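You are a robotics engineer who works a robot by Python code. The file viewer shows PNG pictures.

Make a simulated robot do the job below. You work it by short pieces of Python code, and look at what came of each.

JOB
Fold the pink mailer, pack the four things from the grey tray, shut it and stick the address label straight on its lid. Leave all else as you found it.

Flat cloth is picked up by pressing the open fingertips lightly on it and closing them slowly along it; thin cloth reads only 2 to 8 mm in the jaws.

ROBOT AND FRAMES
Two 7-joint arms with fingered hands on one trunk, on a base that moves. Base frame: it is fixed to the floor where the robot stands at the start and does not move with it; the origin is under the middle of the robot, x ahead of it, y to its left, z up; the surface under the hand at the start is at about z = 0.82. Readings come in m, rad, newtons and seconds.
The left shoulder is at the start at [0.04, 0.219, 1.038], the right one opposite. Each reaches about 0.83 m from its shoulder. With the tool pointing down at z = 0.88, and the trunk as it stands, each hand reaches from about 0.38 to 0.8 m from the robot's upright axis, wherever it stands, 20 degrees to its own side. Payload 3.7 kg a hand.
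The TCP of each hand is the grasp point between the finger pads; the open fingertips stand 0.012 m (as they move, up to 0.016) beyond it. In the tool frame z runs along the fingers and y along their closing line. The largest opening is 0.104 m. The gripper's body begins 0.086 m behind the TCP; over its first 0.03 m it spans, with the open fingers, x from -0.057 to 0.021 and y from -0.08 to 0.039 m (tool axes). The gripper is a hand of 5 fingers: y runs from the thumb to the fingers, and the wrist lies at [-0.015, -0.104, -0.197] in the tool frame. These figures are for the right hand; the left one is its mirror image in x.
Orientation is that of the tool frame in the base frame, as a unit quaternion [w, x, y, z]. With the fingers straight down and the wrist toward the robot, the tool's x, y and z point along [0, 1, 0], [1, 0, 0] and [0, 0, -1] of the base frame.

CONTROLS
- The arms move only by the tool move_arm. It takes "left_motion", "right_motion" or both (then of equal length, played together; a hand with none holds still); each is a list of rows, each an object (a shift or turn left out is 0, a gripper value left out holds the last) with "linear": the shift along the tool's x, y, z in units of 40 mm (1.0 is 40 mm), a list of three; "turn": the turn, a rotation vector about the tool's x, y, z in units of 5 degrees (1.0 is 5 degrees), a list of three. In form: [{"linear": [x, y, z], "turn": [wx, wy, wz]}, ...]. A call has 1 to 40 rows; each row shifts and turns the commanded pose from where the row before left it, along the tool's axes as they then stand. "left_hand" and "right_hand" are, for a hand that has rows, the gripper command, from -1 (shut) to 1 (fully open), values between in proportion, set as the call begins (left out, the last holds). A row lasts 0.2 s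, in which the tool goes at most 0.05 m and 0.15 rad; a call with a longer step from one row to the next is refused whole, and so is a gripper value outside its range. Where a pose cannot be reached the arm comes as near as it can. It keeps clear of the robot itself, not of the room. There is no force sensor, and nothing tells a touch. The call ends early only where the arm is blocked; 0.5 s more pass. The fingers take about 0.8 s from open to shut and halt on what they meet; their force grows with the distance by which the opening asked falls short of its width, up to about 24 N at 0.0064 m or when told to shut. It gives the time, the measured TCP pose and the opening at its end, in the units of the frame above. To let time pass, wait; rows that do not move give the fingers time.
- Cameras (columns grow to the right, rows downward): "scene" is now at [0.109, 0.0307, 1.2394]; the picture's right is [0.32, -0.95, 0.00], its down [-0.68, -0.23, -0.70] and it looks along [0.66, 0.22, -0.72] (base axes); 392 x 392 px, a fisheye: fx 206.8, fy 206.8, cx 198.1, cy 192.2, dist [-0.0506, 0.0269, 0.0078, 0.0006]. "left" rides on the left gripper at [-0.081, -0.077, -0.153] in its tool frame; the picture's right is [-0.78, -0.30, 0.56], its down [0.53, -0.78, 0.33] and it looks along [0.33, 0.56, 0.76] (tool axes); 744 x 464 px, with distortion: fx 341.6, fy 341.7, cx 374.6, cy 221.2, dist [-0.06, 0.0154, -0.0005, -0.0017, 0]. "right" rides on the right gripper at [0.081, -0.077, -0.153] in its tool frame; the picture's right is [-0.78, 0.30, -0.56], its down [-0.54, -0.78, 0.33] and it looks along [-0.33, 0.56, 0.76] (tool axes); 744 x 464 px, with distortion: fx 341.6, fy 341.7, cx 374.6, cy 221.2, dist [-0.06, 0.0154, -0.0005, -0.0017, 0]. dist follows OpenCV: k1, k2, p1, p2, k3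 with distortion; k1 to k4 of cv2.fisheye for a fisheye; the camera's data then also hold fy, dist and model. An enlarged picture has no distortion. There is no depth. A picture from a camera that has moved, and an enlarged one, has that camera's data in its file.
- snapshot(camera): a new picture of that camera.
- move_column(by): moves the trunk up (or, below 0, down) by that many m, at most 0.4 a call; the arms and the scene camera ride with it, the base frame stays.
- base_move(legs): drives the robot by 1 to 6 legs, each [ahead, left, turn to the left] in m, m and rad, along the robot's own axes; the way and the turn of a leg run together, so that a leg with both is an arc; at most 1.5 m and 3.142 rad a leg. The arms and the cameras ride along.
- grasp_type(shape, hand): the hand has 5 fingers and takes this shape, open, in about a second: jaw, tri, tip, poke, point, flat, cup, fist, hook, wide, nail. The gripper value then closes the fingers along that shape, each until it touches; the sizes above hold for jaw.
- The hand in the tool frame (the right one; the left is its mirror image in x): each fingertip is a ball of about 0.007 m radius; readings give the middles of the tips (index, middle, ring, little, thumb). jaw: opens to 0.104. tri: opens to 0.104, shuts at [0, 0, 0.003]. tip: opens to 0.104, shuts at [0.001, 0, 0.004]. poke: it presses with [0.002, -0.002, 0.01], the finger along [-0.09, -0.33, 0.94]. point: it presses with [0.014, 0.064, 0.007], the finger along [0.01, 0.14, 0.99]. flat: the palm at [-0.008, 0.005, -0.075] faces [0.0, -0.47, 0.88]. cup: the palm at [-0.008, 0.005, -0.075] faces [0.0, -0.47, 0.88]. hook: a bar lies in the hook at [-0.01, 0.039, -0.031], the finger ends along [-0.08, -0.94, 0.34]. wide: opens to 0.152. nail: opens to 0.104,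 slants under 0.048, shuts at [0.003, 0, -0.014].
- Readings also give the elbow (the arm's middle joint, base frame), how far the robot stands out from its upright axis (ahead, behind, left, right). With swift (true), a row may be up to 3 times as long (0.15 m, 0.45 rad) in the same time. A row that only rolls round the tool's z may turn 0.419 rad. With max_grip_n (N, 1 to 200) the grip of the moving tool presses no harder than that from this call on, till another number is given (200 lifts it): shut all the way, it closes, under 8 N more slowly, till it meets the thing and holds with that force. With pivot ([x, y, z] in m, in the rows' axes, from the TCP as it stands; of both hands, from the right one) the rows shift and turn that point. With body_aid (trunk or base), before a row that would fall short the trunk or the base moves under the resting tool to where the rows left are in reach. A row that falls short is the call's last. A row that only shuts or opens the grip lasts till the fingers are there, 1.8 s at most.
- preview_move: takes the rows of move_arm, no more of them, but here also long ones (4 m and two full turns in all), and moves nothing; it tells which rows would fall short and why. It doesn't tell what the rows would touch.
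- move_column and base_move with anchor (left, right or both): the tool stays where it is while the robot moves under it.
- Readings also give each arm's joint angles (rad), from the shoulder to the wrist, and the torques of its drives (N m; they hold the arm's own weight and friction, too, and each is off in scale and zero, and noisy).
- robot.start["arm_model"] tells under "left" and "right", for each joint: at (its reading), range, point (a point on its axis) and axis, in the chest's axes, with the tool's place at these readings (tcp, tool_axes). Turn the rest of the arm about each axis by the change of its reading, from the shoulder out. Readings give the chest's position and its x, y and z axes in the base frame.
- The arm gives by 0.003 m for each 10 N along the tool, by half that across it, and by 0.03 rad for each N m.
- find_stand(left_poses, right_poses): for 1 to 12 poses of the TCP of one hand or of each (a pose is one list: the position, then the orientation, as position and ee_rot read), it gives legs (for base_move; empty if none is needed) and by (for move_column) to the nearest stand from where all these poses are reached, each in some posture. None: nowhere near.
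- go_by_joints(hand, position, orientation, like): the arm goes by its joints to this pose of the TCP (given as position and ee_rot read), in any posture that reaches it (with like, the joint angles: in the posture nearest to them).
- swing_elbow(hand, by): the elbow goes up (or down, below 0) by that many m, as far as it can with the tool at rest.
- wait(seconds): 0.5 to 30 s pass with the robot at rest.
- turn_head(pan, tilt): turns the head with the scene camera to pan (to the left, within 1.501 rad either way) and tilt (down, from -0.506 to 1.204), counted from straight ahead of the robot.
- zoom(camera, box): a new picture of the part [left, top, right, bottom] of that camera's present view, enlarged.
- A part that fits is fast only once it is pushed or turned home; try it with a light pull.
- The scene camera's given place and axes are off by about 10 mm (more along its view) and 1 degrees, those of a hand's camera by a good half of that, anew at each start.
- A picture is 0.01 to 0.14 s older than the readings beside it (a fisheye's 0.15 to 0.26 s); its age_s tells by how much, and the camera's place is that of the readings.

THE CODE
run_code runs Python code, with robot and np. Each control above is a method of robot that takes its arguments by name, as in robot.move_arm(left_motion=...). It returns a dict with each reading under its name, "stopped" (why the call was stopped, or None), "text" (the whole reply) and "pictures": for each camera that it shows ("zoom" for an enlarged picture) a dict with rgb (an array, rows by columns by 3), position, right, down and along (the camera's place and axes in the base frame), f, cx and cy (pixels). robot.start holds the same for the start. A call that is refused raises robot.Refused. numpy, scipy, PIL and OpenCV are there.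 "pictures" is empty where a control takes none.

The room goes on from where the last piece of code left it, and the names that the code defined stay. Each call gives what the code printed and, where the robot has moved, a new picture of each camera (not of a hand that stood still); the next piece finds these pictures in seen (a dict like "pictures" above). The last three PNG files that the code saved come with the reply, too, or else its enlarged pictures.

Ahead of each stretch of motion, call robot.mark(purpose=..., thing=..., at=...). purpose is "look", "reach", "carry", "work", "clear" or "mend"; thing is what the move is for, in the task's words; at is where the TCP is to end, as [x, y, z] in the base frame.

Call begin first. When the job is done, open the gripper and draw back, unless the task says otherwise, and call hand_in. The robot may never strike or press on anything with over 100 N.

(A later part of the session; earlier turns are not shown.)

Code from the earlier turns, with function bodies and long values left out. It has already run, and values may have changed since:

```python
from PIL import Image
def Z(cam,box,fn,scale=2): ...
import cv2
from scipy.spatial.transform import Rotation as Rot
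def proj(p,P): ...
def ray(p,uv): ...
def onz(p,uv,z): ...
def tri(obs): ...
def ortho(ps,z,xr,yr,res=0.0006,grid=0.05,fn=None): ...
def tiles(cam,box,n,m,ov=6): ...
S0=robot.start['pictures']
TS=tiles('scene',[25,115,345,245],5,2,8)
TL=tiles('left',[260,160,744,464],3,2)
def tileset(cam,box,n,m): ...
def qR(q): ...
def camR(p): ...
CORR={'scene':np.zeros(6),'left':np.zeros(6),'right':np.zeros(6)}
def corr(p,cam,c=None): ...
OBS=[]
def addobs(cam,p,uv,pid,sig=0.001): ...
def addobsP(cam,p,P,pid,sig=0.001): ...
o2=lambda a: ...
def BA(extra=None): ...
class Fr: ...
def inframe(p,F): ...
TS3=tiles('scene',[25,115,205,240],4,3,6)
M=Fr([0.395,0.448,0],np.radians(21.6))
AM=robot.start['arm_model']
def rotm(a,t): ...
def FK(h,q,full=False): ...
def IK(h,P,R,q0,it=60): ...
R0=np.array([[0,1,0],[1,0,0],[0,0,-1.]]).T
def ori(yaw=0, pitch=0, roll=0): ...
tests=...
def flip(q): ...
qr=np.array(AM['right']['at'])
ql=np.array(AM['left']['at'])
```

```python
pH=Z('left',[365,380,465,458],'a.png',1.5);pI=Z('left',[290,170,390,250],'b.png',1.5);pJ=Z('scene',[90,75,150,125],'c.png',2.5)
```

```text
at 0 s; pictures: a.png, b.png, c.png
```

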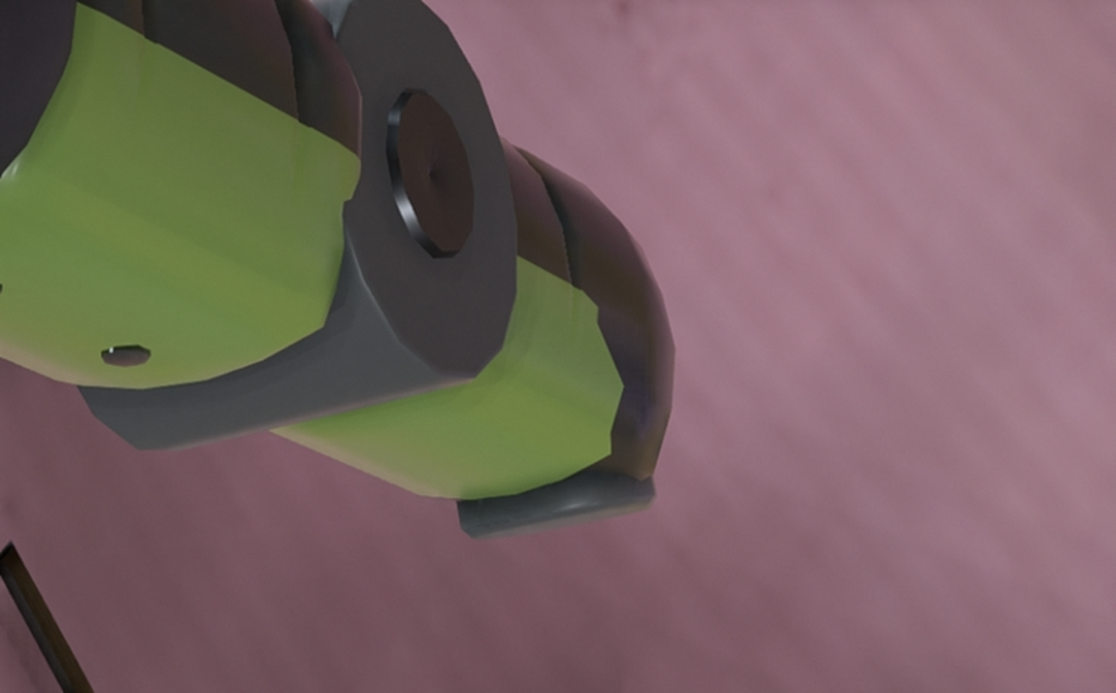

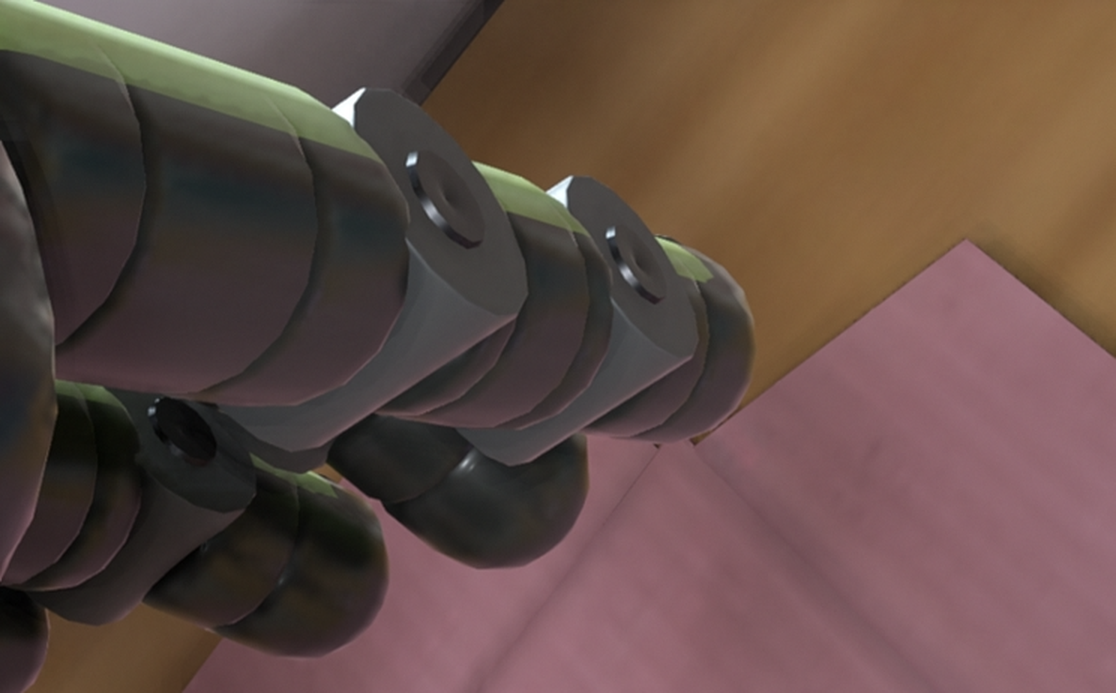

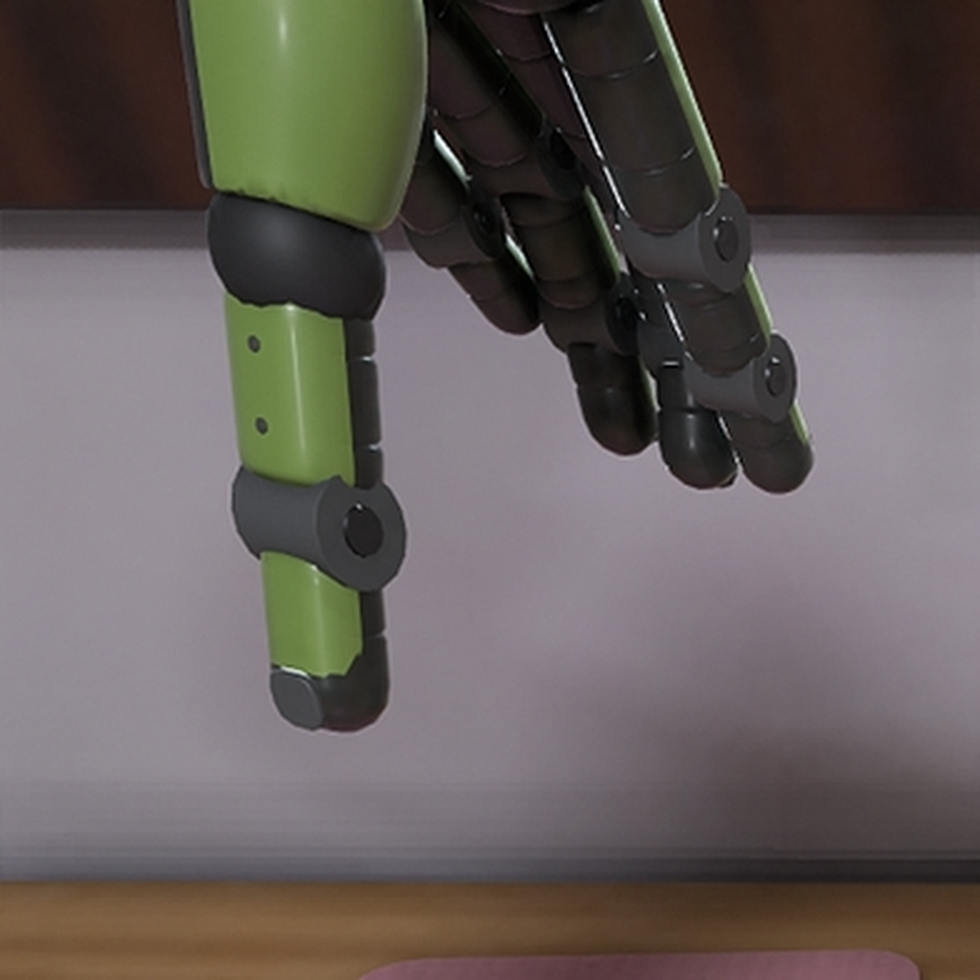

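```python
QN=np.array([1.2,0.5,-1.2,1.6,1.1,-1.1,0.3])
tests=[('right',[-0.02,-0.04,0.832],(75,0,-25)),('right',[-0.02,-0.04,0.832],(75,0,25)),('right',[0.035,-0.08,0.832],(75,0,25)),('left',[0.255,0.135,0.82],(0,-10,0)),('left',[0.255,0.135,0.82],(-20,-10,0)),('left',[0.255,0.135,0.82],(10,-10,0)),('left',[0.18,0.135,0.97],(0,0,0)),('left',[-0.02,0.135,1.01],(-10,0,0)),('left',[-0.11,0.03,0.82],(-40,15,0)),('left',[-0.11,0.03,0.82],(-10,15,0)),('left',[0,0.24,0.82],(-90,15,0)),('left',[0,0.09,0.97],(-90,0,0)),('right',[0,-0.24,0.82],(90,15,0))]
for d in(0.42,0.445,0.47):
  for dz in(0,0.06,0.12):
    s='d %.3f dz %.2f '%(d,dz)
    for h,P,o in tests:
        Pc=np.array(P)-[-d,0,1.0376+dz];q,e,mg,pts=IK(h,Pc,ori(*o),QN,80)
        s+=' %s%.2f(j%d)'%('X' if e>0.003 else '',mg.min(),mg.argmin()+1)+('[%.2f]'%q[3] if P[0]>0.25 else '')
    print(s)
print(ori(75,0,25)[:,2])
```

```text
d 0.420 dz 0.00  0.21(j4) 0.70(j6) 0.60(j6) 0.67(j2)[0.85] 0.68(j2)[0.78] 0.65(j2)[0.85] 0.60(j6) 0.32(j4) X0.00(j4) X0.00(j4) 0.63(j6) 0.59(j6) 0.63(j6)
d 0.420 dz 0.06  0.25(j4) 0.75(j6) 0.65(j6) 0.65(j2)[0.81] 0.65(j2)[0.74] 0.63(j2)[0.81] 0.63(j6) 0.22(j4) X0.00(j4) X0.00(j4) 0.68(j6) 0.67(j6) 0.69(j6)
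d 0.420 dz 0.12  0.33(j4) 0.80(j6) 0.69(j6) 0.60(j2)[0.71] 0.59(j4)[0.62] 0.58(j2)[0.71] 0.67(j6) 0.16(j4) 0.09(j4) 0.12(j4) 0.72(j6) 0.66(j4) 0.72(j6)
d 0.445 dz 0.00  0.30(j4) 0.67(j6) 0.56(j6) 0.53(j4)[0.56] 0.40(j4)[0.43] 0.52(j2)[0.56] 0.61(j6) 0.40(j4) X0.00(j4) X0.00(j4) 0.59(j6) 0.57(j6) 0.60(j6)
d 0.445 dz 0.06  0.34(j4) 0.72(j6) 0.61(j6) 0.47(j4)[0.50] 0.31(j4)[0.34] 0.47(j4)[0.50] 0.65(j6) 0.30(j4) 0.03(j4) 0.04(j4) 0.64(j6) 0.64(j6) 0.64(j6)
d 0.445 dz 0.12  0.42(j4) 0.77(j6) 0.65(j6) 0.20(j4)[0.24] X0.21(j4)[0.25] 0.21(j4)[0.24] 0.70(j6) 0.25(j4) 0.15(j4) 0.16(j4) 0.67(j6) 0.72(j6) 0.68(j6)
d 0.470 dz 0.00  0.39(j4) 0.64(j6) 0.52(j6) X0.02(j4)[0.06] X0.00(j4)[0.03] X0.02(j4)[0.05] 0.63(j6) 0.49(j4) 0.03(j4) 0.02(j4) 0.55(j6) 0.55(j6) 0.56(j6)
d 0.470 dz 0.06  0.43(j4) 0.69(j6) 0.57(j6) X0.00(j4)[0.03] X0.00(j4)[0.03] X0.00(j4)[0.03] 0.68(j6) 0.39(j4) 0.10(j4) 0.10(j4) 0.60(j6) 0.62(j6) 0.60(j6)
d 0.470 dz 0.12  0.50(j4) 0.73(j6) 0.61(j6) X0.00(j4)[0.03] X0.00(j4)[0.03] X0.00(j4)[0.03] 0.73(j6) 0.34(j4) 0.22(j4) 0.22(j4) 0.63(j6) 0.69(j6) 0.63(j6)
[-0.4082  0.1094 -0.9063]
at 0 s; pictures: none, as the robot has not moved
```

```python
LAST=dict(robot.start)
def rep(r,keys=('left','right')):
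    global LAST
    LAST=r
    print('t',r['time_s'],'stopped',r['stopped'])
    for h in keys:
        print(' ',h,'M',M.l(r[h+'_position']),'w',r[h+'_grip_width'],r[h+'_shape'],'q',r[h+'_joint angles'])
tgt=M.w([-0.485,0.04,0]);th=M.th
V=np.array([[np.sin(th),-(1-np.cos(th))],[1-np.cos(th),np.sin(th)]])/th
leg=np.linalg.solve(V,tgt[:2]);print(tgt,leg)
robot.mark(purpose='reach',thing='pink mailer',at=M.w([0.0,-0.04,0.835]).tolist())
r=robot.move_column(by=0.10);rep(r)
r=robot.base_move(legs=[[float(leg[0]),float(leg[1]),float(th)]]);rep(r);print(r['robot x, y, heading'],r['chest position'])
r=robot.turn_head(pan=0.0,tilt=0.85);rep(r);print(r['text'])
```

```text
[-0.0707  0.3067  0.    ] [-0.012   0.3163]
t 1.8 stopped None
  left M [ 0.0046 -0.132   1.1817] w 0.1035 jaw q [1.532, 0.976, -0.592, 1.826, 1.285, -2.014, 0.604]
  right M [ 0.0114 -0.5029  1.1834] w 0.1037 jaw q [1.995, 0.173, -1.419, 1.11, -1.817, 1.573, -2.22]
t 4.7 stopped None
  left M [-0.0356  0.3594  1.1826] w 0.1035 jaw q [1.534, 0.974, -0.593, 1.826, 1.285, -2.016, 0.604]
  right M [0.1038 0.0161 1.1841] w 0.1037 jaw q [1.997, 0.173, -1.419, 1.112, -1.815, 1.574, -2.22]
[-0.0666, 0.309, 0.366] [-0.0678, 0.3066, 1.1365]
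t 5.9 stopped None
  left M [-0.0354  0.359   1.1827] w 0.1035 jaw q [1.534, 0.974, -0.593, 1.826, 1.285, -2.016, 0.604]
  right M [0.104  0.0157 1.1839] w 0.1037 jaw q [1.997, 0.173, -1.419, 1.112, -1.815, 1.574, -2.22]
time_s: 5.9
left_position: [0.2299, 0.7688, 1.1827]
left_ee_rot: [0.001, 0.565, 0.825, -0.001]
left_grip_width: 0.1035
left_shape: jaw
left_fingertips: [[-0.0068, 0.058, 0.0022], [0.0111, 0.0593, 0.0043], [0.0281, 0.0608, 0.0003], [0.0423, 0.058, -0.0191], [0.0002, -0.0588, 0.002]]
left_joint angles: [1.534, 0.974, -0.593, 1.826, 1.285, -2.016, 0.604]
left_joint torques: [10.3, 1.57, 4.57, 0.04, -0.43, 0.57, -0.15]
left_elbow: [-0.0265, 0.8276, 1.1451]
right_position: [0.4859, 0.5009, 1.1839]
right_ee_rot: [0.0, 0.565, 0.825, -0.001]
right_grip_width: 0.1037
right_shape: jaw
right_fingertips: [[0.0061, 0.0582, 0.003], [-0.0102, 0.0589, 0.0038], [-0.0288, 0.0588, 0.0004], [-0.0425, 0.0565, -0.0188], [-0.0001, -0.0587, 0.0018]]
right_joint angles: [1.997, 0.173, -1.419, 1.112, -1.815, 1.574, -2.22]
right_joint torques: [16.42, 0.56, 6.23, -0.67, -0.39, -0.3, 0.12]
right_elbow: [0.3247, 0.1845, 1.2713]
trunk travel left (down, up): [-0.374, 0.097]
robot x, y, heading: [-0.0666, 0.3089, 0.366]
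stands out: [0.666, 0.36, 0.556, 0.324]
chest position: [-0.0675, 0.3061, 1.1365]
chest axes: [[0.9325, 0.3612, -0.0023], [-0.3612, 0.9325, -0.0016], [0.0016, 0.0023, 1.0]]
head pan, tilt: [0.0, 0.848]
at 6 s; pictures: scene, right, left
```

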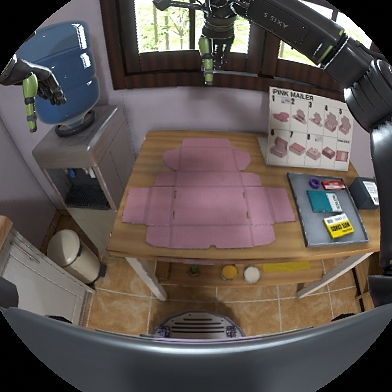

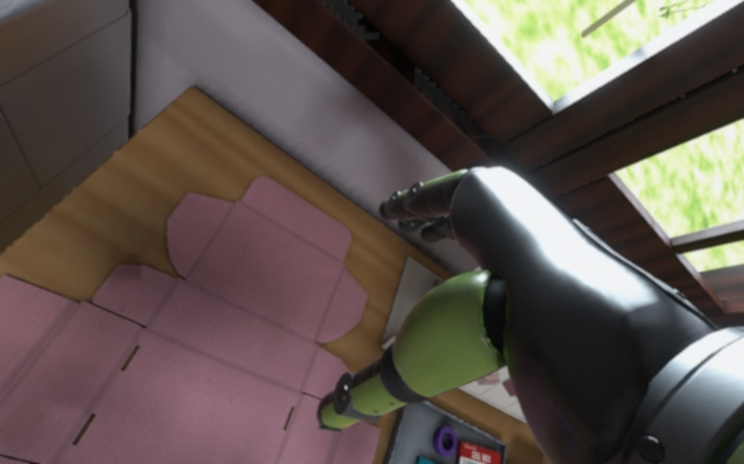

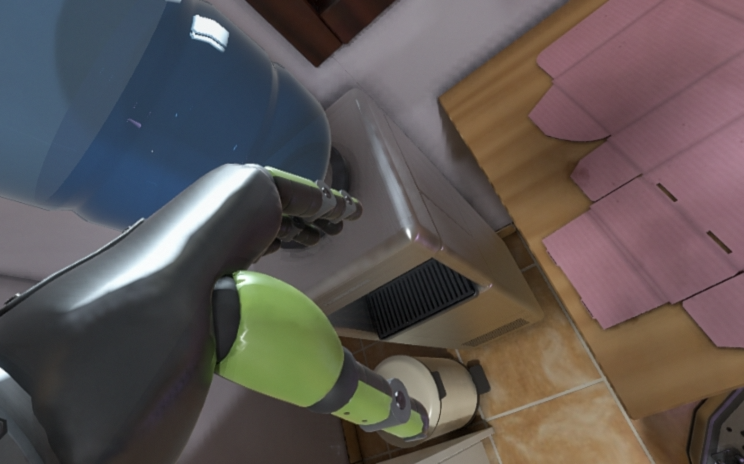

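```python
S1=dict(seen)
T1={'scene':tiles('scene',[115,130,305,255],4,3,6),'left':tiles('left',[500,0,744,360],2,4,8),'right':tiles('right',[0,160,390,464],3,3,8)}
XR,YR,RES=(-0.22,0.42),(-0.34,0.34),0.0005
def orth(cam,ps,z=0.821,F=None,**k): return ortho([inframe(corr(p,cam),F or M) for p in ps],z,XR,YR,RES,**k)
VIEWS={'s1':('scene',[S1['scene']]+T1['scene']),'l1':('left',[S1['left']]+T1['left']),'r1':('right',[S1['right']]+T1['right']),'s0':('scene',[S0['scene']]+TS+TS3),'l0':('left',[S0['left']]+TL)}
OR={k:np.array(orth(c,ps,grid=None)) for k,(c,ps) in VIEWS.items()}
orth(*VIEWS['s1'],fn='a.png');orth(*VIEWS['l1'],fn='b.png');orth(*VIEWS['r1'],fn='c.png')
```

```text
at 6 s; pictures: a.png, b.png, c.png
```

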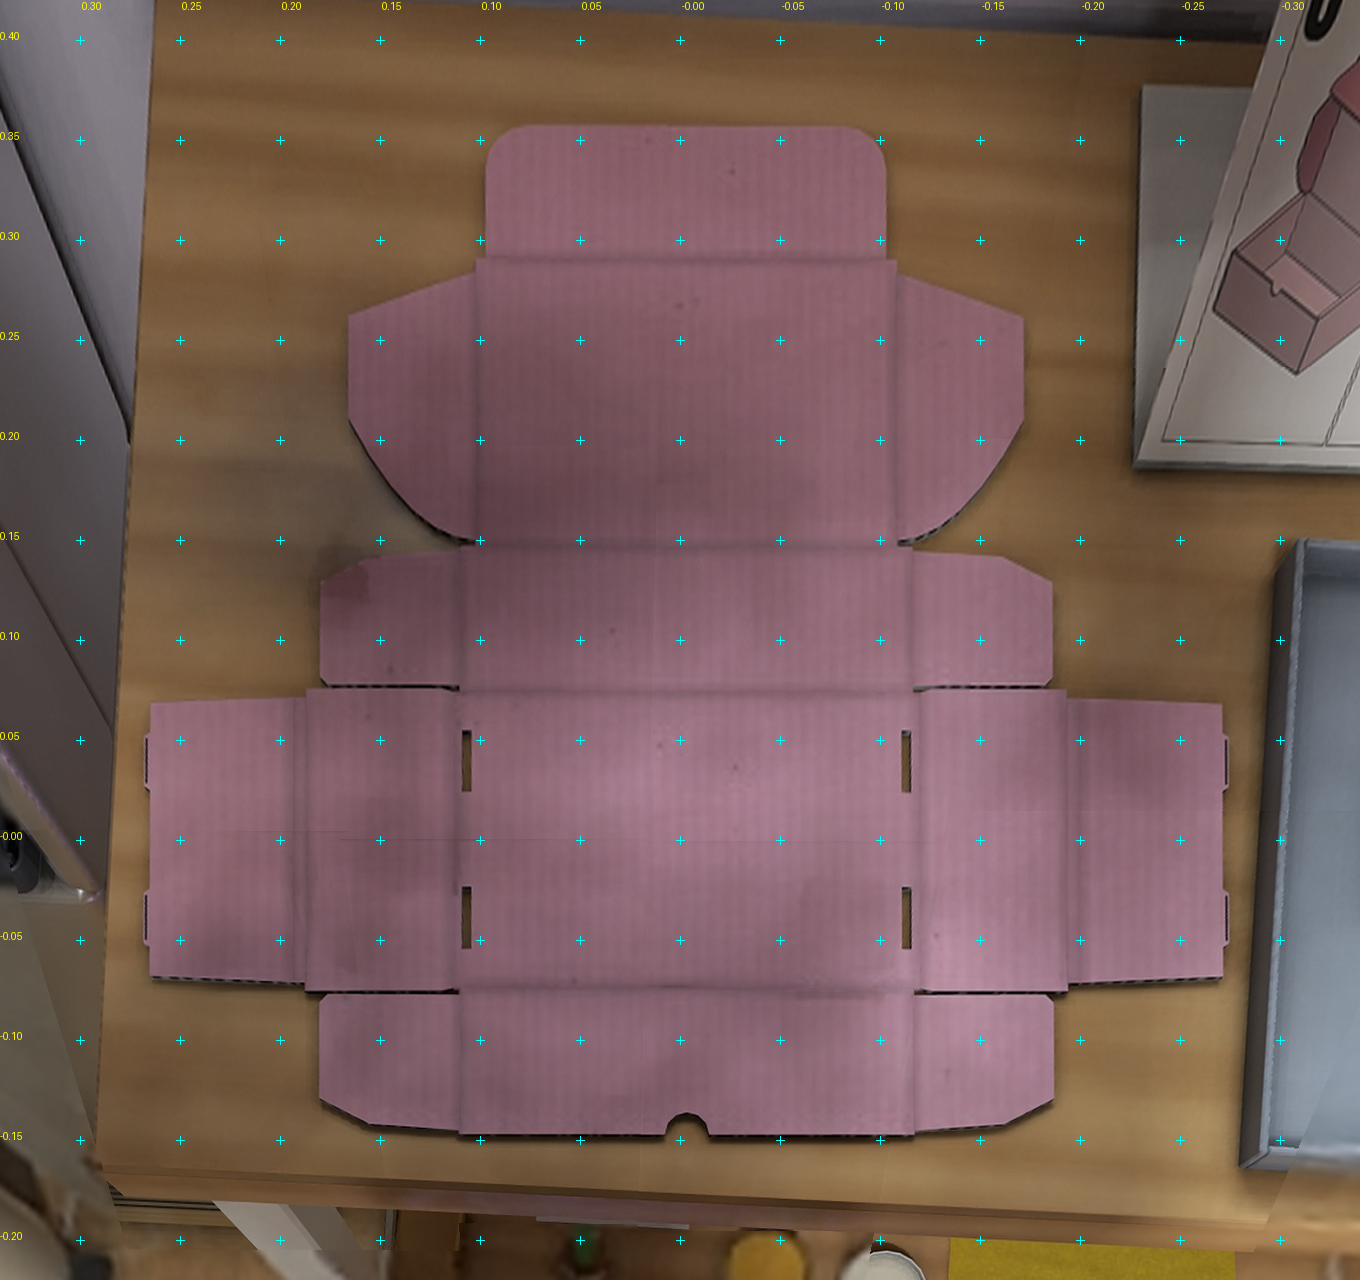

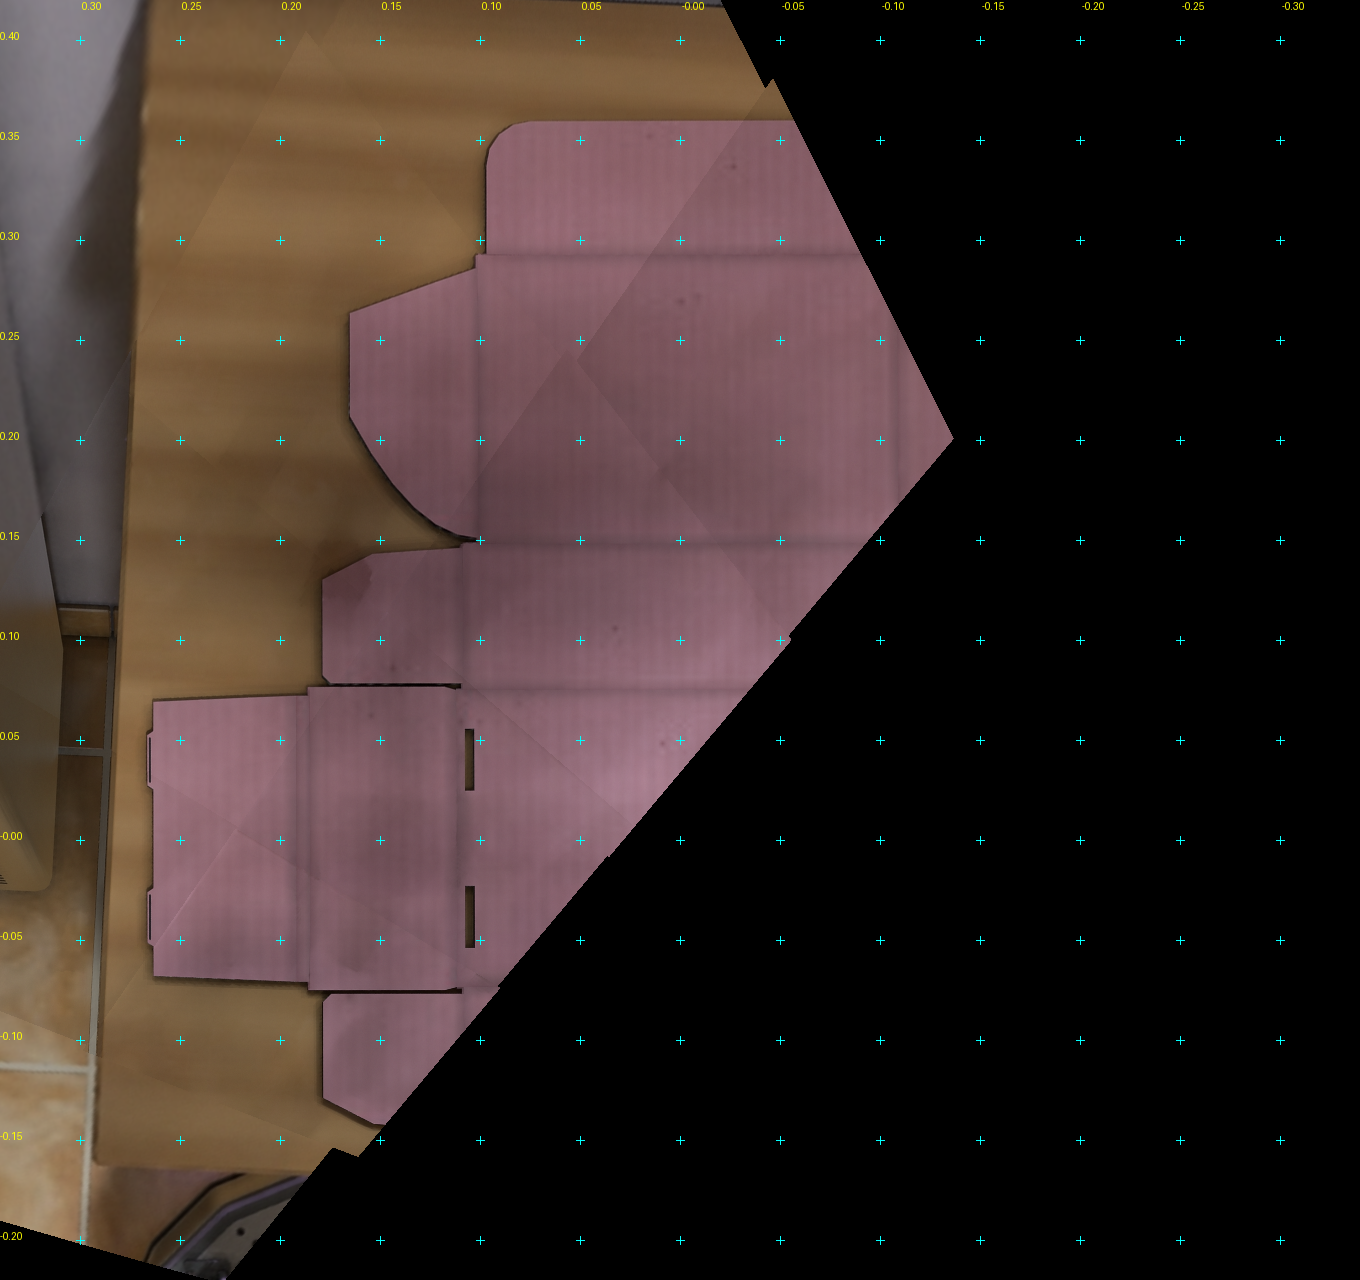

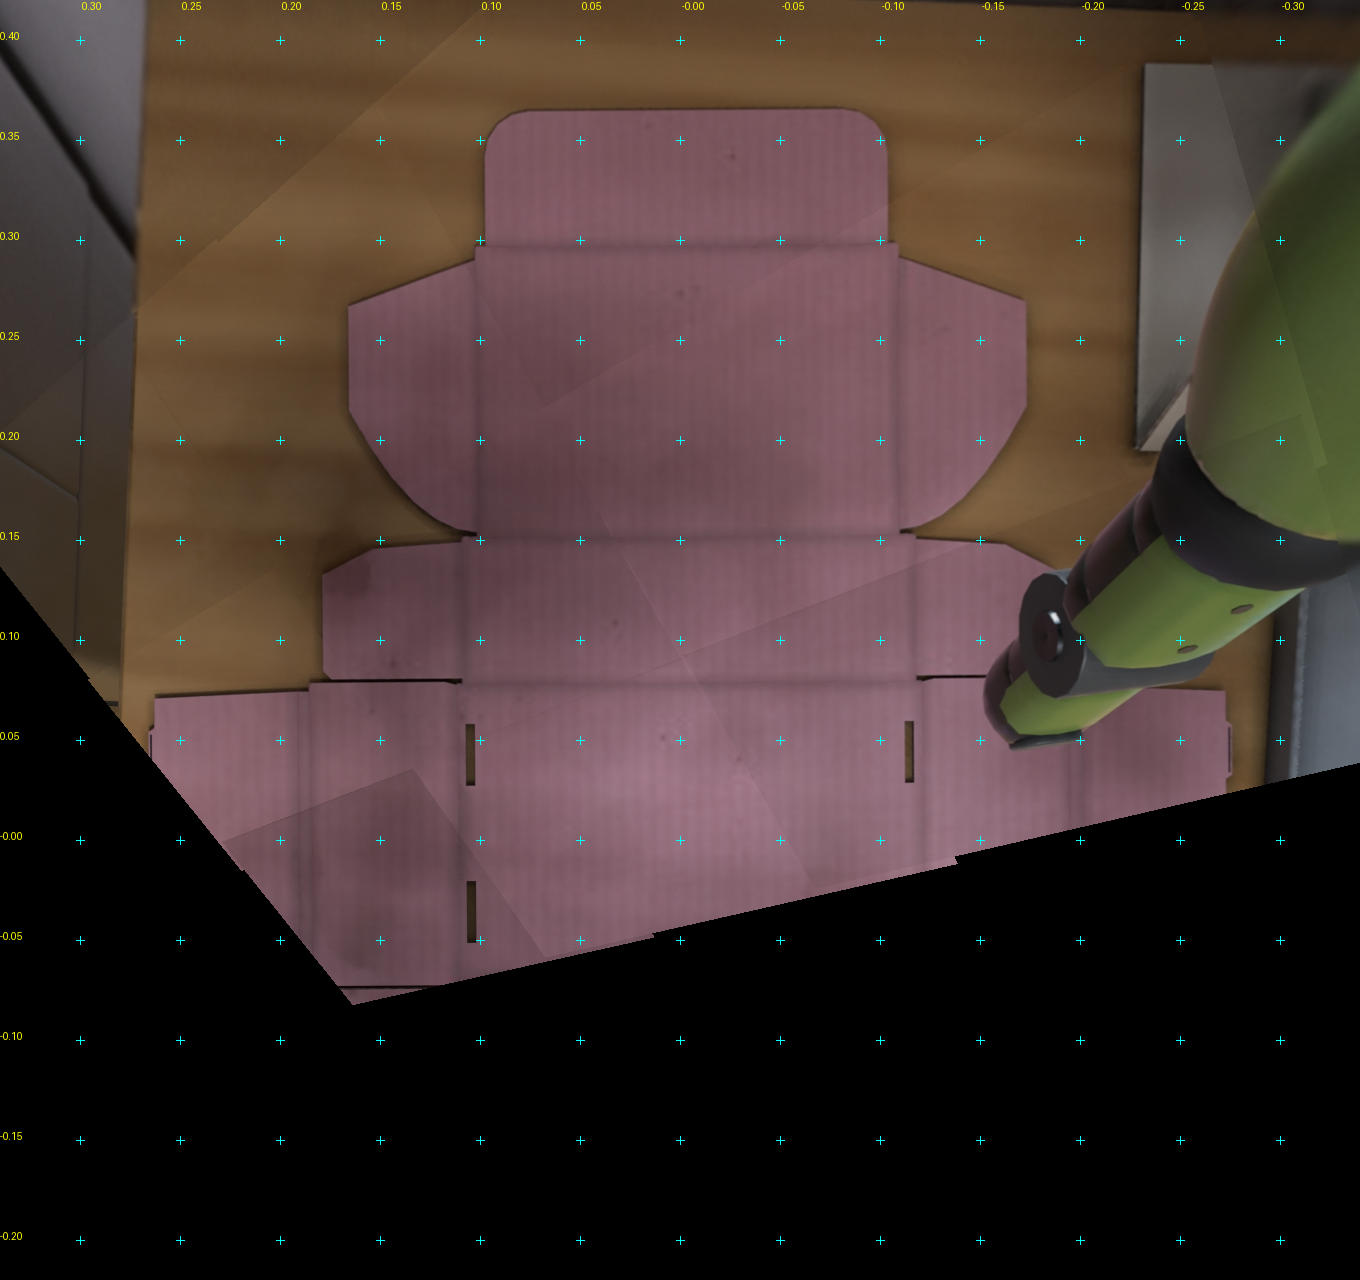

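```python
FE={'Ls1':(466,761),'Ls2':(466,918),'Rs1':(906,761),'Rs2':(906,918),'LinR':(151,703),'LinF':(151,977),'RinR':(1222,704),'RinF':(1222,977),'Ldf':(349,316),'Rdf':(1023,318),'Ltk':(495,137),'Rtk':(877,137),'LeB':(321,582),'ReB':(1052,582),'LeF':(320,1099),'ReF':(1053,1099),'LoR':(307,690),'RoR':(1066,690),'LoF':(306,990),'RoF':(1066,990),'notch':(687,1120),'Llid':(477,265),'Rlid':(896,265)}
def pinkch(im):
    a=im.astype(np.float32)+5;return cv2.GaussianBlur(np.clip(a[...,2]/a[...,1],0.6,1.1),(0,0),1.0)
PK={k:pinkch(v) for k,v in OR.items()}
def match(ref,im,uv,hw=22,sr=22):
    if 's' in '' : pass
    u,v=uv;hy=hw+22 if False else hw
    t=ref[v-hy:v+hy+1,u-hw:u+hw+1];s=im[v-hy-sr:v+hy+sr+1,u-hw-sr:u+hw+sr+1]
    c=cv2.matchTemplate(s,t,cv2.TM_CCOEFF_NORMED);j,i=np.unravel_index(c.argmax(),c.shape)
    if not(0<i<c.shape[1]-1 and 0<j<c.shape[0]-1): return None,0
    di=(c[j,i-1]-c[j,i+1])/(2*(c[j,i-1]-2*c[j,i]+c[j,i+1]));dj=(c[j-1,i]-c[j+1,i])/(2*(c[j-1,i]-2*c[j,i]+c[j+1,i]))
    return np.array([u+i-sr+di,v+j-sr+dj]),c[j,i]
for k,uv in FE.items():
    got=[];hw=40 if 's' in k[1:2] else 24
    for vn,(cam,ps) in VIEWS.items():
        m,sc=(np.array(uv,float),1) if vn=='s1' else match(PK['s1'],PK[vn],uv,hw)
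        if m is None or sc<0.85 or (OR[vn][uv[1]-30:uv[1]+30,uv[0]-30:uv[0]+30].sum(2)==0).any(): continue
        P=M.w([XR[1]-m[1]*RES,YR[1]-m[0]*RES,0.821]);pc=corr(ps[0],cam);d=P-pc['position'];d/=np.linalg.norm(d)
        got.append((vn,(cam,ps[0]['position'].copy(),camR(ps[0]),camR(pc).T@d,k,0.0012),np.round(m-uv,1)))
    if len(got)>1: OBS+= [g[1] for g in got]
    print(k,[(g[0],g[2].tolist()) for g in got[1:]])
PT,sd=BA()
print(CORR);print(sd[:18])
for k in FE: print(k,M.l(PT[k]))
print(M.l(PT['dp1']))
```

```text
Ls1 [('l1', [2.1, -2.3]), ('r1', [3.4, -7.6])]
Ls2 [('l1', [2.8, -2.2]), ('r1', [4.7, -7.0]), ('s0', [-6.6, -0.7])]
Rs1 [('r1', [3.2, -11.7]), ('s0', [-4.2, -1.0]), ('l0', [-4.0, -2.6])]
Rs2 [('s0', [-5.3, -0.8]), ('l0', [-4.5, -2.0])]
LinR [('l1', [2.9, -1.0]), ('s0', [-8.8, -0.9])]
LinF [('l1', [3.9, -2.3])]
RinR [('r1', [3.9, -12.7]), ('s0', [-4.6, -1.8]), ('l0', [-4.9, -3.0])]
RinF [('l0', [-4.9, -3.6])]
Ldf [('l1', [0.9, -2.2]), ('r1', [-0.2, -9.4]), ('s0', [-5.8, -0.8])]
Rdf [('r1', [2.6, -15.8]), ('s0', [-3.7, -0.7]), ('l0', [-3.9, -2.9])]
Ltk [('l1', [0.7, -4.0]), ('r1', [-0.9, -14.1]), ('s0', [-3.7, 0.5])]
Rtk [('r1', [0.8, -17.5]), ('s0', [-3.7, -1.1])]
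LeB [('l1', [1.8, -1.3]), ('r1', [2.0, -6.0]), ('s0', [-7.2, -1.0]), ('l0', [-2.4, 0.6])]
ReB [('s0', [-4.8, -1.8]), ('l0', [-4.7, -2.7])]
LeF [('l1', [4.4, -1.2]), ('s0', [-9.1, -1.3])]
ReF [('s0', [-6.0, 1.0]), ('l0', [-5.0, -1.7])]
LoR [('l1', [2.0, -1.7]), ('r1', [3.3, -6.0]), ('s0', [-7.0, -0.8])]
RoR [('s0', [-4.0, -1.6]), ('l0', [-4.2, -2.8])]
LoF [('s0', [-9.3, -0.4])]
RoF []
notch [('s0', [-5.9, 0.5])]
Llid [('l1', [0.1, -3.1]), ('r1', [-0.7, -11.3]), ('s0', [-3.6, -0.1])]
Rlid [('r1', [1.7, -16.1]), ('s0', [-2.6, -0.9])]
cost 26.947396136441643 [('left', 'left4', 2.5)]
{'scene': array([-0.0055,  0.0125,  0.0063, -0.0062,  0.0059, -0.0026]), 'left': array([ 0.004 , -0.005 ,  0.0064,  0.0062, -0.0028,  0.0096]), 'right': array([ 0.0046, -0.0088,  0.0019, -0.011 , -0.0021,  0.0096])}
[0.0009 0.0016 0.0008 0.0033 0.0016 0.0007 0.0009 0.0009 0.0008 0.003  0.0026 0.0011 0.0009 0.0009 0.0009 0.0027 0.003  0.002 ]
Ls1 [0.0403 0.1068 0.8241]
Ls2 [-0.0381  0.1069  0.8242]
Rs1 [ 0.0407 -0.1119  0.8235]
Rs2 [-0.0378 -0.1114  0.8233]
LinR [0.0686 0.2629 0.8252]
LinF [-0.0669  0.2629  0.8244]
RinR [ 0.0684 -0.2687  0.8244]
RinF [-0.0669 -0.2686  0.8223]
Ldf [0.2622 0.1647 0.8249]
Rdf [ 0.262  -0.1708  0.824 ]
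Ltk [0.3521 0.0919 0.8248]
Rtk [ 0.3527 -0.098   0.8242]
LeB [0.1292 0.1787 0.8245]
ReB [ 0.1295 -0.1845  0.8242]
LeF [-0.1282  0.1791  0.8249]
ReF [-0.1283 -0.1838  0.8228]
LoR [0.0755 0.1857 0.8245]
RoR [ 0.0759 -0.1915  0.8237]
LoF [-0.074   0.186   0.8249]
Traceback (most recent call last):
  File "code18", line 25, in <module>
    for k in FE: print(k,M.l(PT[k]))
                             ~~^^^
KeyError: 'RoF'
at 6 s; pictures: none, as the robot has not moved
```

```python
from scipy.interpolate import PchipInterpolator
from scipy.spatial.transform import Slerp
B=Fr(M.w([0.001,-0.0025,0]),M.th)
CMD={}
def cur(h,r=None):
    r=r or LAST;return np.array(r[h+'_position'],float),qR(r[h+'_ee_rot'])
def sync(h): CMD[h]=cur(h)
def quat(R):
    q=Rot.from_matrix(R).as_quat();return [float(q[3]),float(q[0]),float(q[1]),float(q[2])]
def pose(p,ypr,tip=(0,0,0),F=None):
    F=F or B;R=F.R@ori(*ypr);return F.w(p)-R@np.array(tip,float),R
def ypr(R,F=None):
    F=F or B;e=Rot.from_matrix(F.R.T@R@R0.T).as_euler('ZYX',degrees=True);return np.array([e[0],-e[1],e[2]])
def plan(h,keys,v=0.04,w=0.13,start=None,ease=True):
    ks=[start or CMD[h]]+list(keys);T=[0]
    for a,b in zip(ks[:-1],ks[1:]):
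        vv=b[2] if len(b)>2 else v
        T.append(T[-1]+max(np.linalg.norm(b[0]-a[0])/vv,Rot.from_matrix(a[1].T@b[1]).magnitude()/w,0.05))
    f=PchipInterpolator(T,np.array([B.l(k[0]) for k in ks]));s=Slerp(T,Rot.from_matrix([k[1] for k in ks]))
    n=max(1,int(np.ceil(T[-1]+(1 if ease and T[-1]>2 else 0))))
    while True:
        wt=np.ones(n)
        if ease and n>2: wt[0]=wt[-1]=0.5
        ts=np.clip(np.cumsum(wt)/wt.sum()*T[-1],0,T[-1]);out=[(B.w(f(t)),s(t).as_matrix()) for t in ts]
        pr=[ks[0]]+out
        if max(np.linalg.norm(b[0]-a[0]) for a,b in zip(pr[:-1],pr[1:]))<0.049 and max(Rot.from_matrix(a[1].T@b[1]).magnitude() for a,b in zip(pr[:-1],pr[1:]))<0.148: return out
        n+=1
def torows(h,path):
    P,R=CMD[h][:2];rows=[]
    for k in path:
        P2,R2=k[:2]
        rows.append({'linear':(R.T@(P2-P)/0.04).tolist(),'turn':(Rot.from_matrix(R.T@R2).as_rotvec()/np.radians(5)).tolist()});P,R=P2,R2
    return rows
def tipsB(h,r=None):
    r=r or LAST;P,R=cur(h,r);return B.l(P+np.array(r[h+'_fingertips'])@R.T)
def rep(r,keys=('left','right')):
    global LAST
    LAST=r
    print('t',r['time_s'],'stopped',r['stopped'])
    for h in keys:
        P,R=cur(h,r);s=''
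        if h in CMD: s='err mm %s rot %s'%(np.round(B.R.T@(P-CMD[h][0])*1000,1),np.round(np.degrees(B.R.T@Rot.from_matrix(R@CMD[h][1].T).as_rotvec()),1))
        print(' ',h,B.l(P),np.round(ypr(R),1),'w',r[h+'_grip_width'],r[h+'_shape'],s,'\n    q',r[h+'_joint angles'],'tq',r[h+'_joint torques'])
def mkargs(left,right):
    n=max(len(left or []),len(right or []));a={}
    for h,p in(('left',left),('right',right)):
        if p: a[h+'_motion']=torows(h,list(p)+[p[-1]]*(n-len(p)))
    return a
def pv(left=None,right=None):
    r=robot.preview_move(**mkargs(left,right));print(r['text'][:900]);return r
def go(left=None,right=None,lh=None,rh=None,**kw):
    a=mkargs(left,right)
    if lh is not None:a['left_hand']=lh
    if rh is not None:a['right_hand']=rh
    r=robot.move_arm(**a,**kw)
    for h,p in(('left',left),('right',right)):
        if p: CMD[h]=p[-1][:2]
    rep(r,[h for h,p in(('left',left),('right',right)) if p])
    if r['stopped']: print(r['text'][:600])
    return r
def mark(purpose,thing,P): robot.mark(purpose=purpose,thing=thing,at=[float(x) for x in P])
def gv(w): return 2*w/0.104-1
def chest(h,P,R):
    C=np.array(LAST['chest axes']).T;return C.T@(P-np.array(LAST['chest position'])),C.T@R
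def ikpath(h,path,q0=None,verbose=True):
    q=np.array(q0 if q0 is not None else LAST[h+'_joint angles']);out=[]
    for k in path:
        q,e,mg,pts=IK(h,*chest(h,k[0],k[1]),q,25);out.append('%s%.2f(j%d)'%('X' if e>0.003 else '',mg.min(),mg.argmin()+1))
    if verbose: print(h,' '.join(out))
    return q
P,R=pose([-0.005,-0.035,0.92],(75,3,-30))
q=ikpath('right',[(P,R)]*3,QN);print(q)
mark('reach','pink mailer floor',P)
r=robot.go_by_joints(hand='right',position=P.tolist(),orientation=quat(R),like=q.tolist());CMD['right']=(P,R);sync('left');rep(r);print(r['text'][:300])
```

```text
right 0.41(j4) 0.41(j4) 0.41(j4)
[ 1.1648  0.7795 -1.2491  2.1039  0.8925 -0.9993 -0.1271]
t 10.7 stopped None
  left [-0.0363  0.3616  1.1826] [-0.4 -0.  -0.2] w 0.1035 jaw err mm [ 0.1  0.1 -0.1] rot [0. 0. 0.] 
    q [1.532, 0.976, -0.593, 1.824, 1.285, -2.012, 0.6] tq [10.25, 1.56, 4.76, -0.02, -0.45, 0.59, -0.15]
  right [-0.0062 -0.0353  0.9208] [ 75.    3.1 -30. ] w 0.1036 jaw err mm [-1.2 -0.3  0.8] rot [ 0.1 -0.1  0. ] 
    q [1.178, 0.785, -1.262, 2.112, 0.892, -0.993, -0.115] tq [12.69, 0.62, 7.49, 1.78, -0.29, 0.93, 0.24]
time_s: 10.7
left_position: [0.23, 0.7689, 1.1826]
left_ee_rot: [0.001, 0.565, 0.825, -0.001]
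left_grip_width: 0.1035
left_shape: jaw
left_fingertips: [[-0.0068, 0.058, 0.0022], [0.0111, 0.0593, 0.0043], [0.0281, 0.0608, 0.0003], [0.0423, 0.058, -0.0191], [0.0002, -0.0588, 0.002]]
left_joint angles:
at 11 s; pictures: scene, right
```

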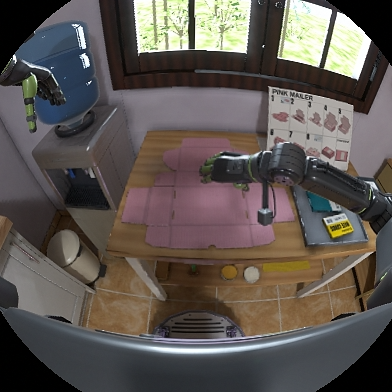

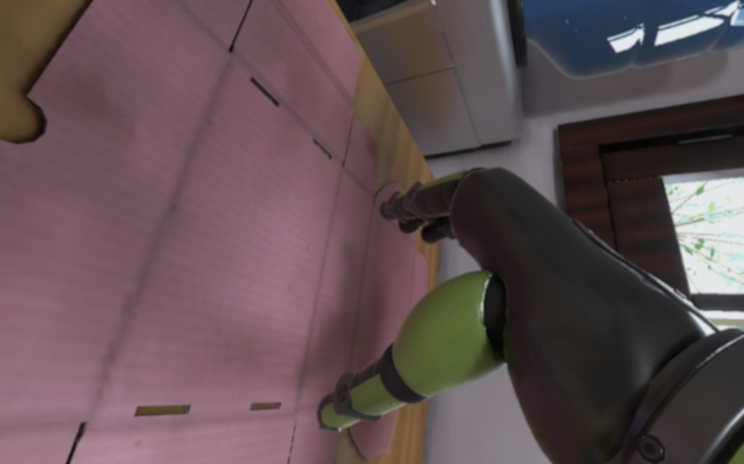

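```python
PL=pose([0.14,0.19,0.96],(0,-5,0))
mark('reach','pink mailer',PL[0])
r=robot.grasp_type(shape='nail',hand='left');rep(r,['left']);print(r['left_fingertips'])
pl=plan('left',[pose([0.05,0.27,1.08],(0,0,0)),PL],v=0.045)
pr=plan('right',[pose([-0.005,-0.035,0.845],(75,3,-30)),pose([-0.005,-0.035,0.8355],(75,3,-30))+(0.004,)],v=0.02)
print(len(pl),len(pr));pv(pl,pr)
```

```text
t 11.6 stopped None
  left [-0.0364  0.3616  1.1827] [-0.4 -0.  -0.2] w 0.0977 nail err mm [0.  0.1 0. ] rot [0. 0. 0.] 
    q [1.532, 0.976, -0.593, 1.824, 1.285, -2.012, 0.6] tq [10.41, 1.2, 4.49, -0.13, -0.43, 0.57, -0.16]
[[-0.0003, 0.0586, 0.0027], [0.0091, -0.0021, -0.043], [0.0246, -0.0082, -0.0493], [0.0363, -0.0089, -0.0547], [0.0002, -0.0588, 0.002]]
9 8
every row is in reach
left fingertips at the last pose, as now bent (base frame): [[0.509, 0.694, 0.954], [0.453, 0.682, 1.004], [0.443, 0.695, 1.011], [0.438, 0.706, 1.017], [0.4, 0.651, 0.964]]
right fingertips at the last pose, as now bent (base frame): [[0.395, 0.469, 0.833], [0.41, 0.471, 0.841], [0.423, 0.472, 0.853], [0.426, 0.469, 0.876], [0.413, 0.353, 0.831]]
at 12 s; pictures: scene, left
```

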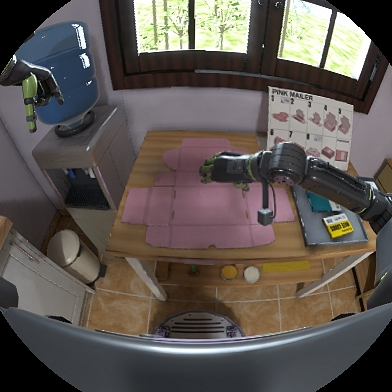

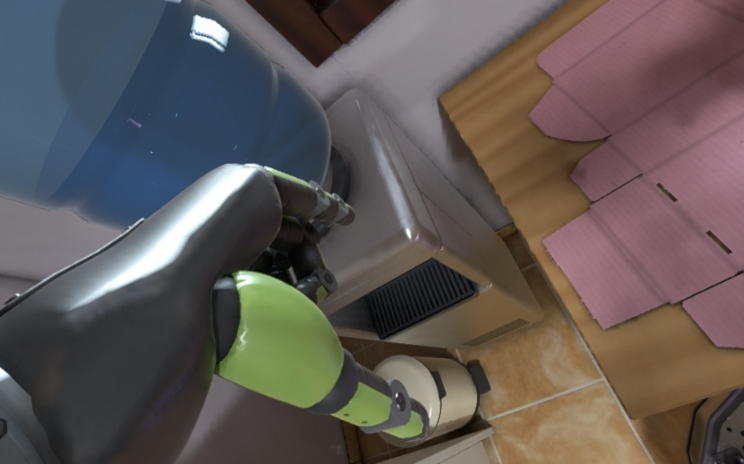

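```python
HOLD=(75,2.5,-30)
pr=plan('right',[pose([-0.005,-0.035,0.843],HOLD),pose([-0.005,-0.035,0.8345],HOLD)+(0.004,)],v=0.02)
mark('reach','pink mailer floor',pr[-1][0])
r=go(pl,pr,lh=gv(0.044),rh=gv(0.07))
print(r['left_fingertips'],r['right_fingertips']);print(tipsB('right'));print(tipsB('left'))
```

```text
t 14.0 stopped None
  left [0.1374 0.1904 0.9576] [-0.1 -4.8  0.2] w 0.044 nail err mm [-2.6  0.4 -2.4] rot [ 0.2 -0.2 -0.1] 
    q [1.349, 0.501, -1.101, 1.382, 0.904, -1.477, 0.754] tq [15.43, 2.08, 6.11, 1.84, -0.61, 0.48, -0.17]
  right [-0.0049 -0.0342  0.836 ] [ 75.    2.3 -30.1] w 0.0708 jaw err mm [0.1 0.8 1.5] rot [-0.2 -0.  -0.1] 
    q [1.011, 0.759, -1.33, 2.026, 0.693, -0.867, -0.113] tq [10.59, 2.3, 6.27, 2.68, 0.03, 0.86, 0.13]
[[-0.0011, 0.0287, -0.0141], [0.0096, -0.0037, -0.0477], [0.0252, -0.0076, -0.0554], [0.037, -0.0092, -0.0626], [-0.0005, -0.0298, -0.0149]] [[0.0065, 0.0422, 0.0041], [-0.0106, 0.0422, 0.0038], [-0.0273, 0.0431, -0.0004], [-0.0422, 0.0419, -0.0108], [-0.0009, -0.0435, 0.0036]]
[[ 0.0027  0.0078  0.8309]
 [ 0.0168  0.0036  0.8397]
 [ 0.0288  0.0008  0.8517]
 [ 0.0357 -0.003   0.8681]
 [-0.0136 -0.0767  0.8316]]
[[0.1672 0.1893 0.9692]
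 [0.1378 0.1999 1.0055]
 [0.1345 0.2155 1.0135]
 [0.1336 0.2273 1.0209]
 [0.109  0.1899 0.975 ]]
at 14 s; pictures: scene, right, left
```

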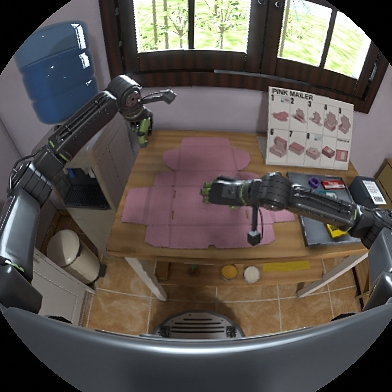

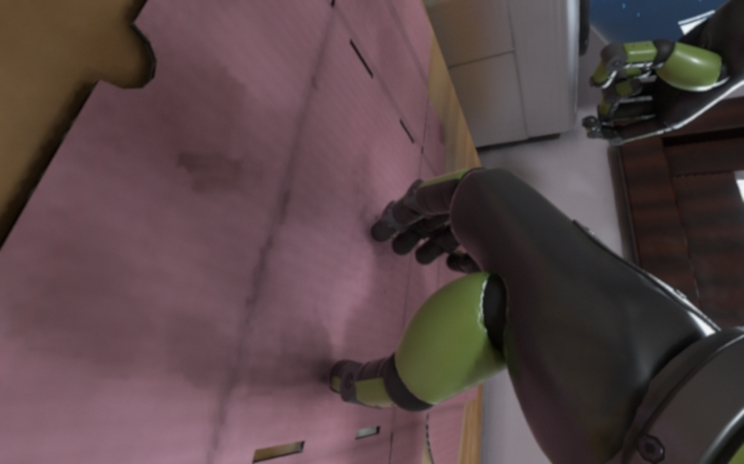

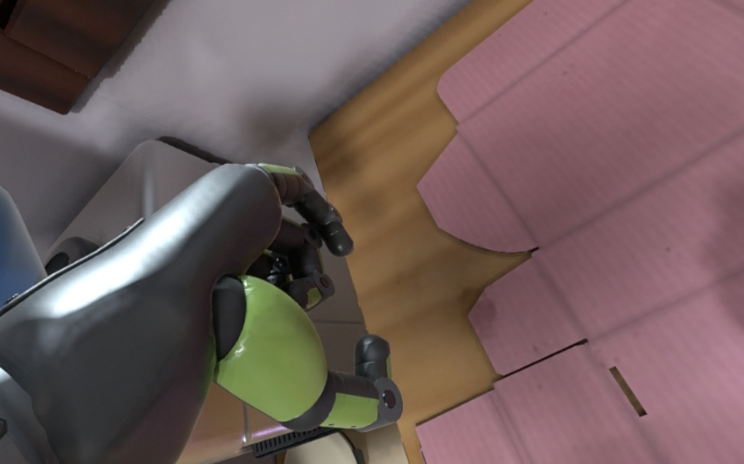

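```python
pK=Z('right',[565,45,665,150],'a.png',1.5);pL=Z('right',[310,200,440,410],'b.png',1.5);pM=Z('left',[290,190,420,430],'c.png',1.5)
print(proj(corr(pK,'right'),B.w(tipsB('left')))*1.5)
print(LAST['chest position'],LAST['chest axes'],LAST['trunk travel left (down, up)'])
```

```text
[[388.4909 512.3945]
 [691.8212 276.6027]
 [749.1772 164.5782]
 [801.5428  85.0836]
 [466.1235 236.4367]]
[-0.0676, 0.3043, 1.1358] [[0.9324, 0.3613, -0.0022], [-0.3613, 0.9324, 0.0], [0.0021, 0.0008, 1.0]] [-0.374, 0.097]
at 14 s; pictures: a.png, b.png, c.png
```

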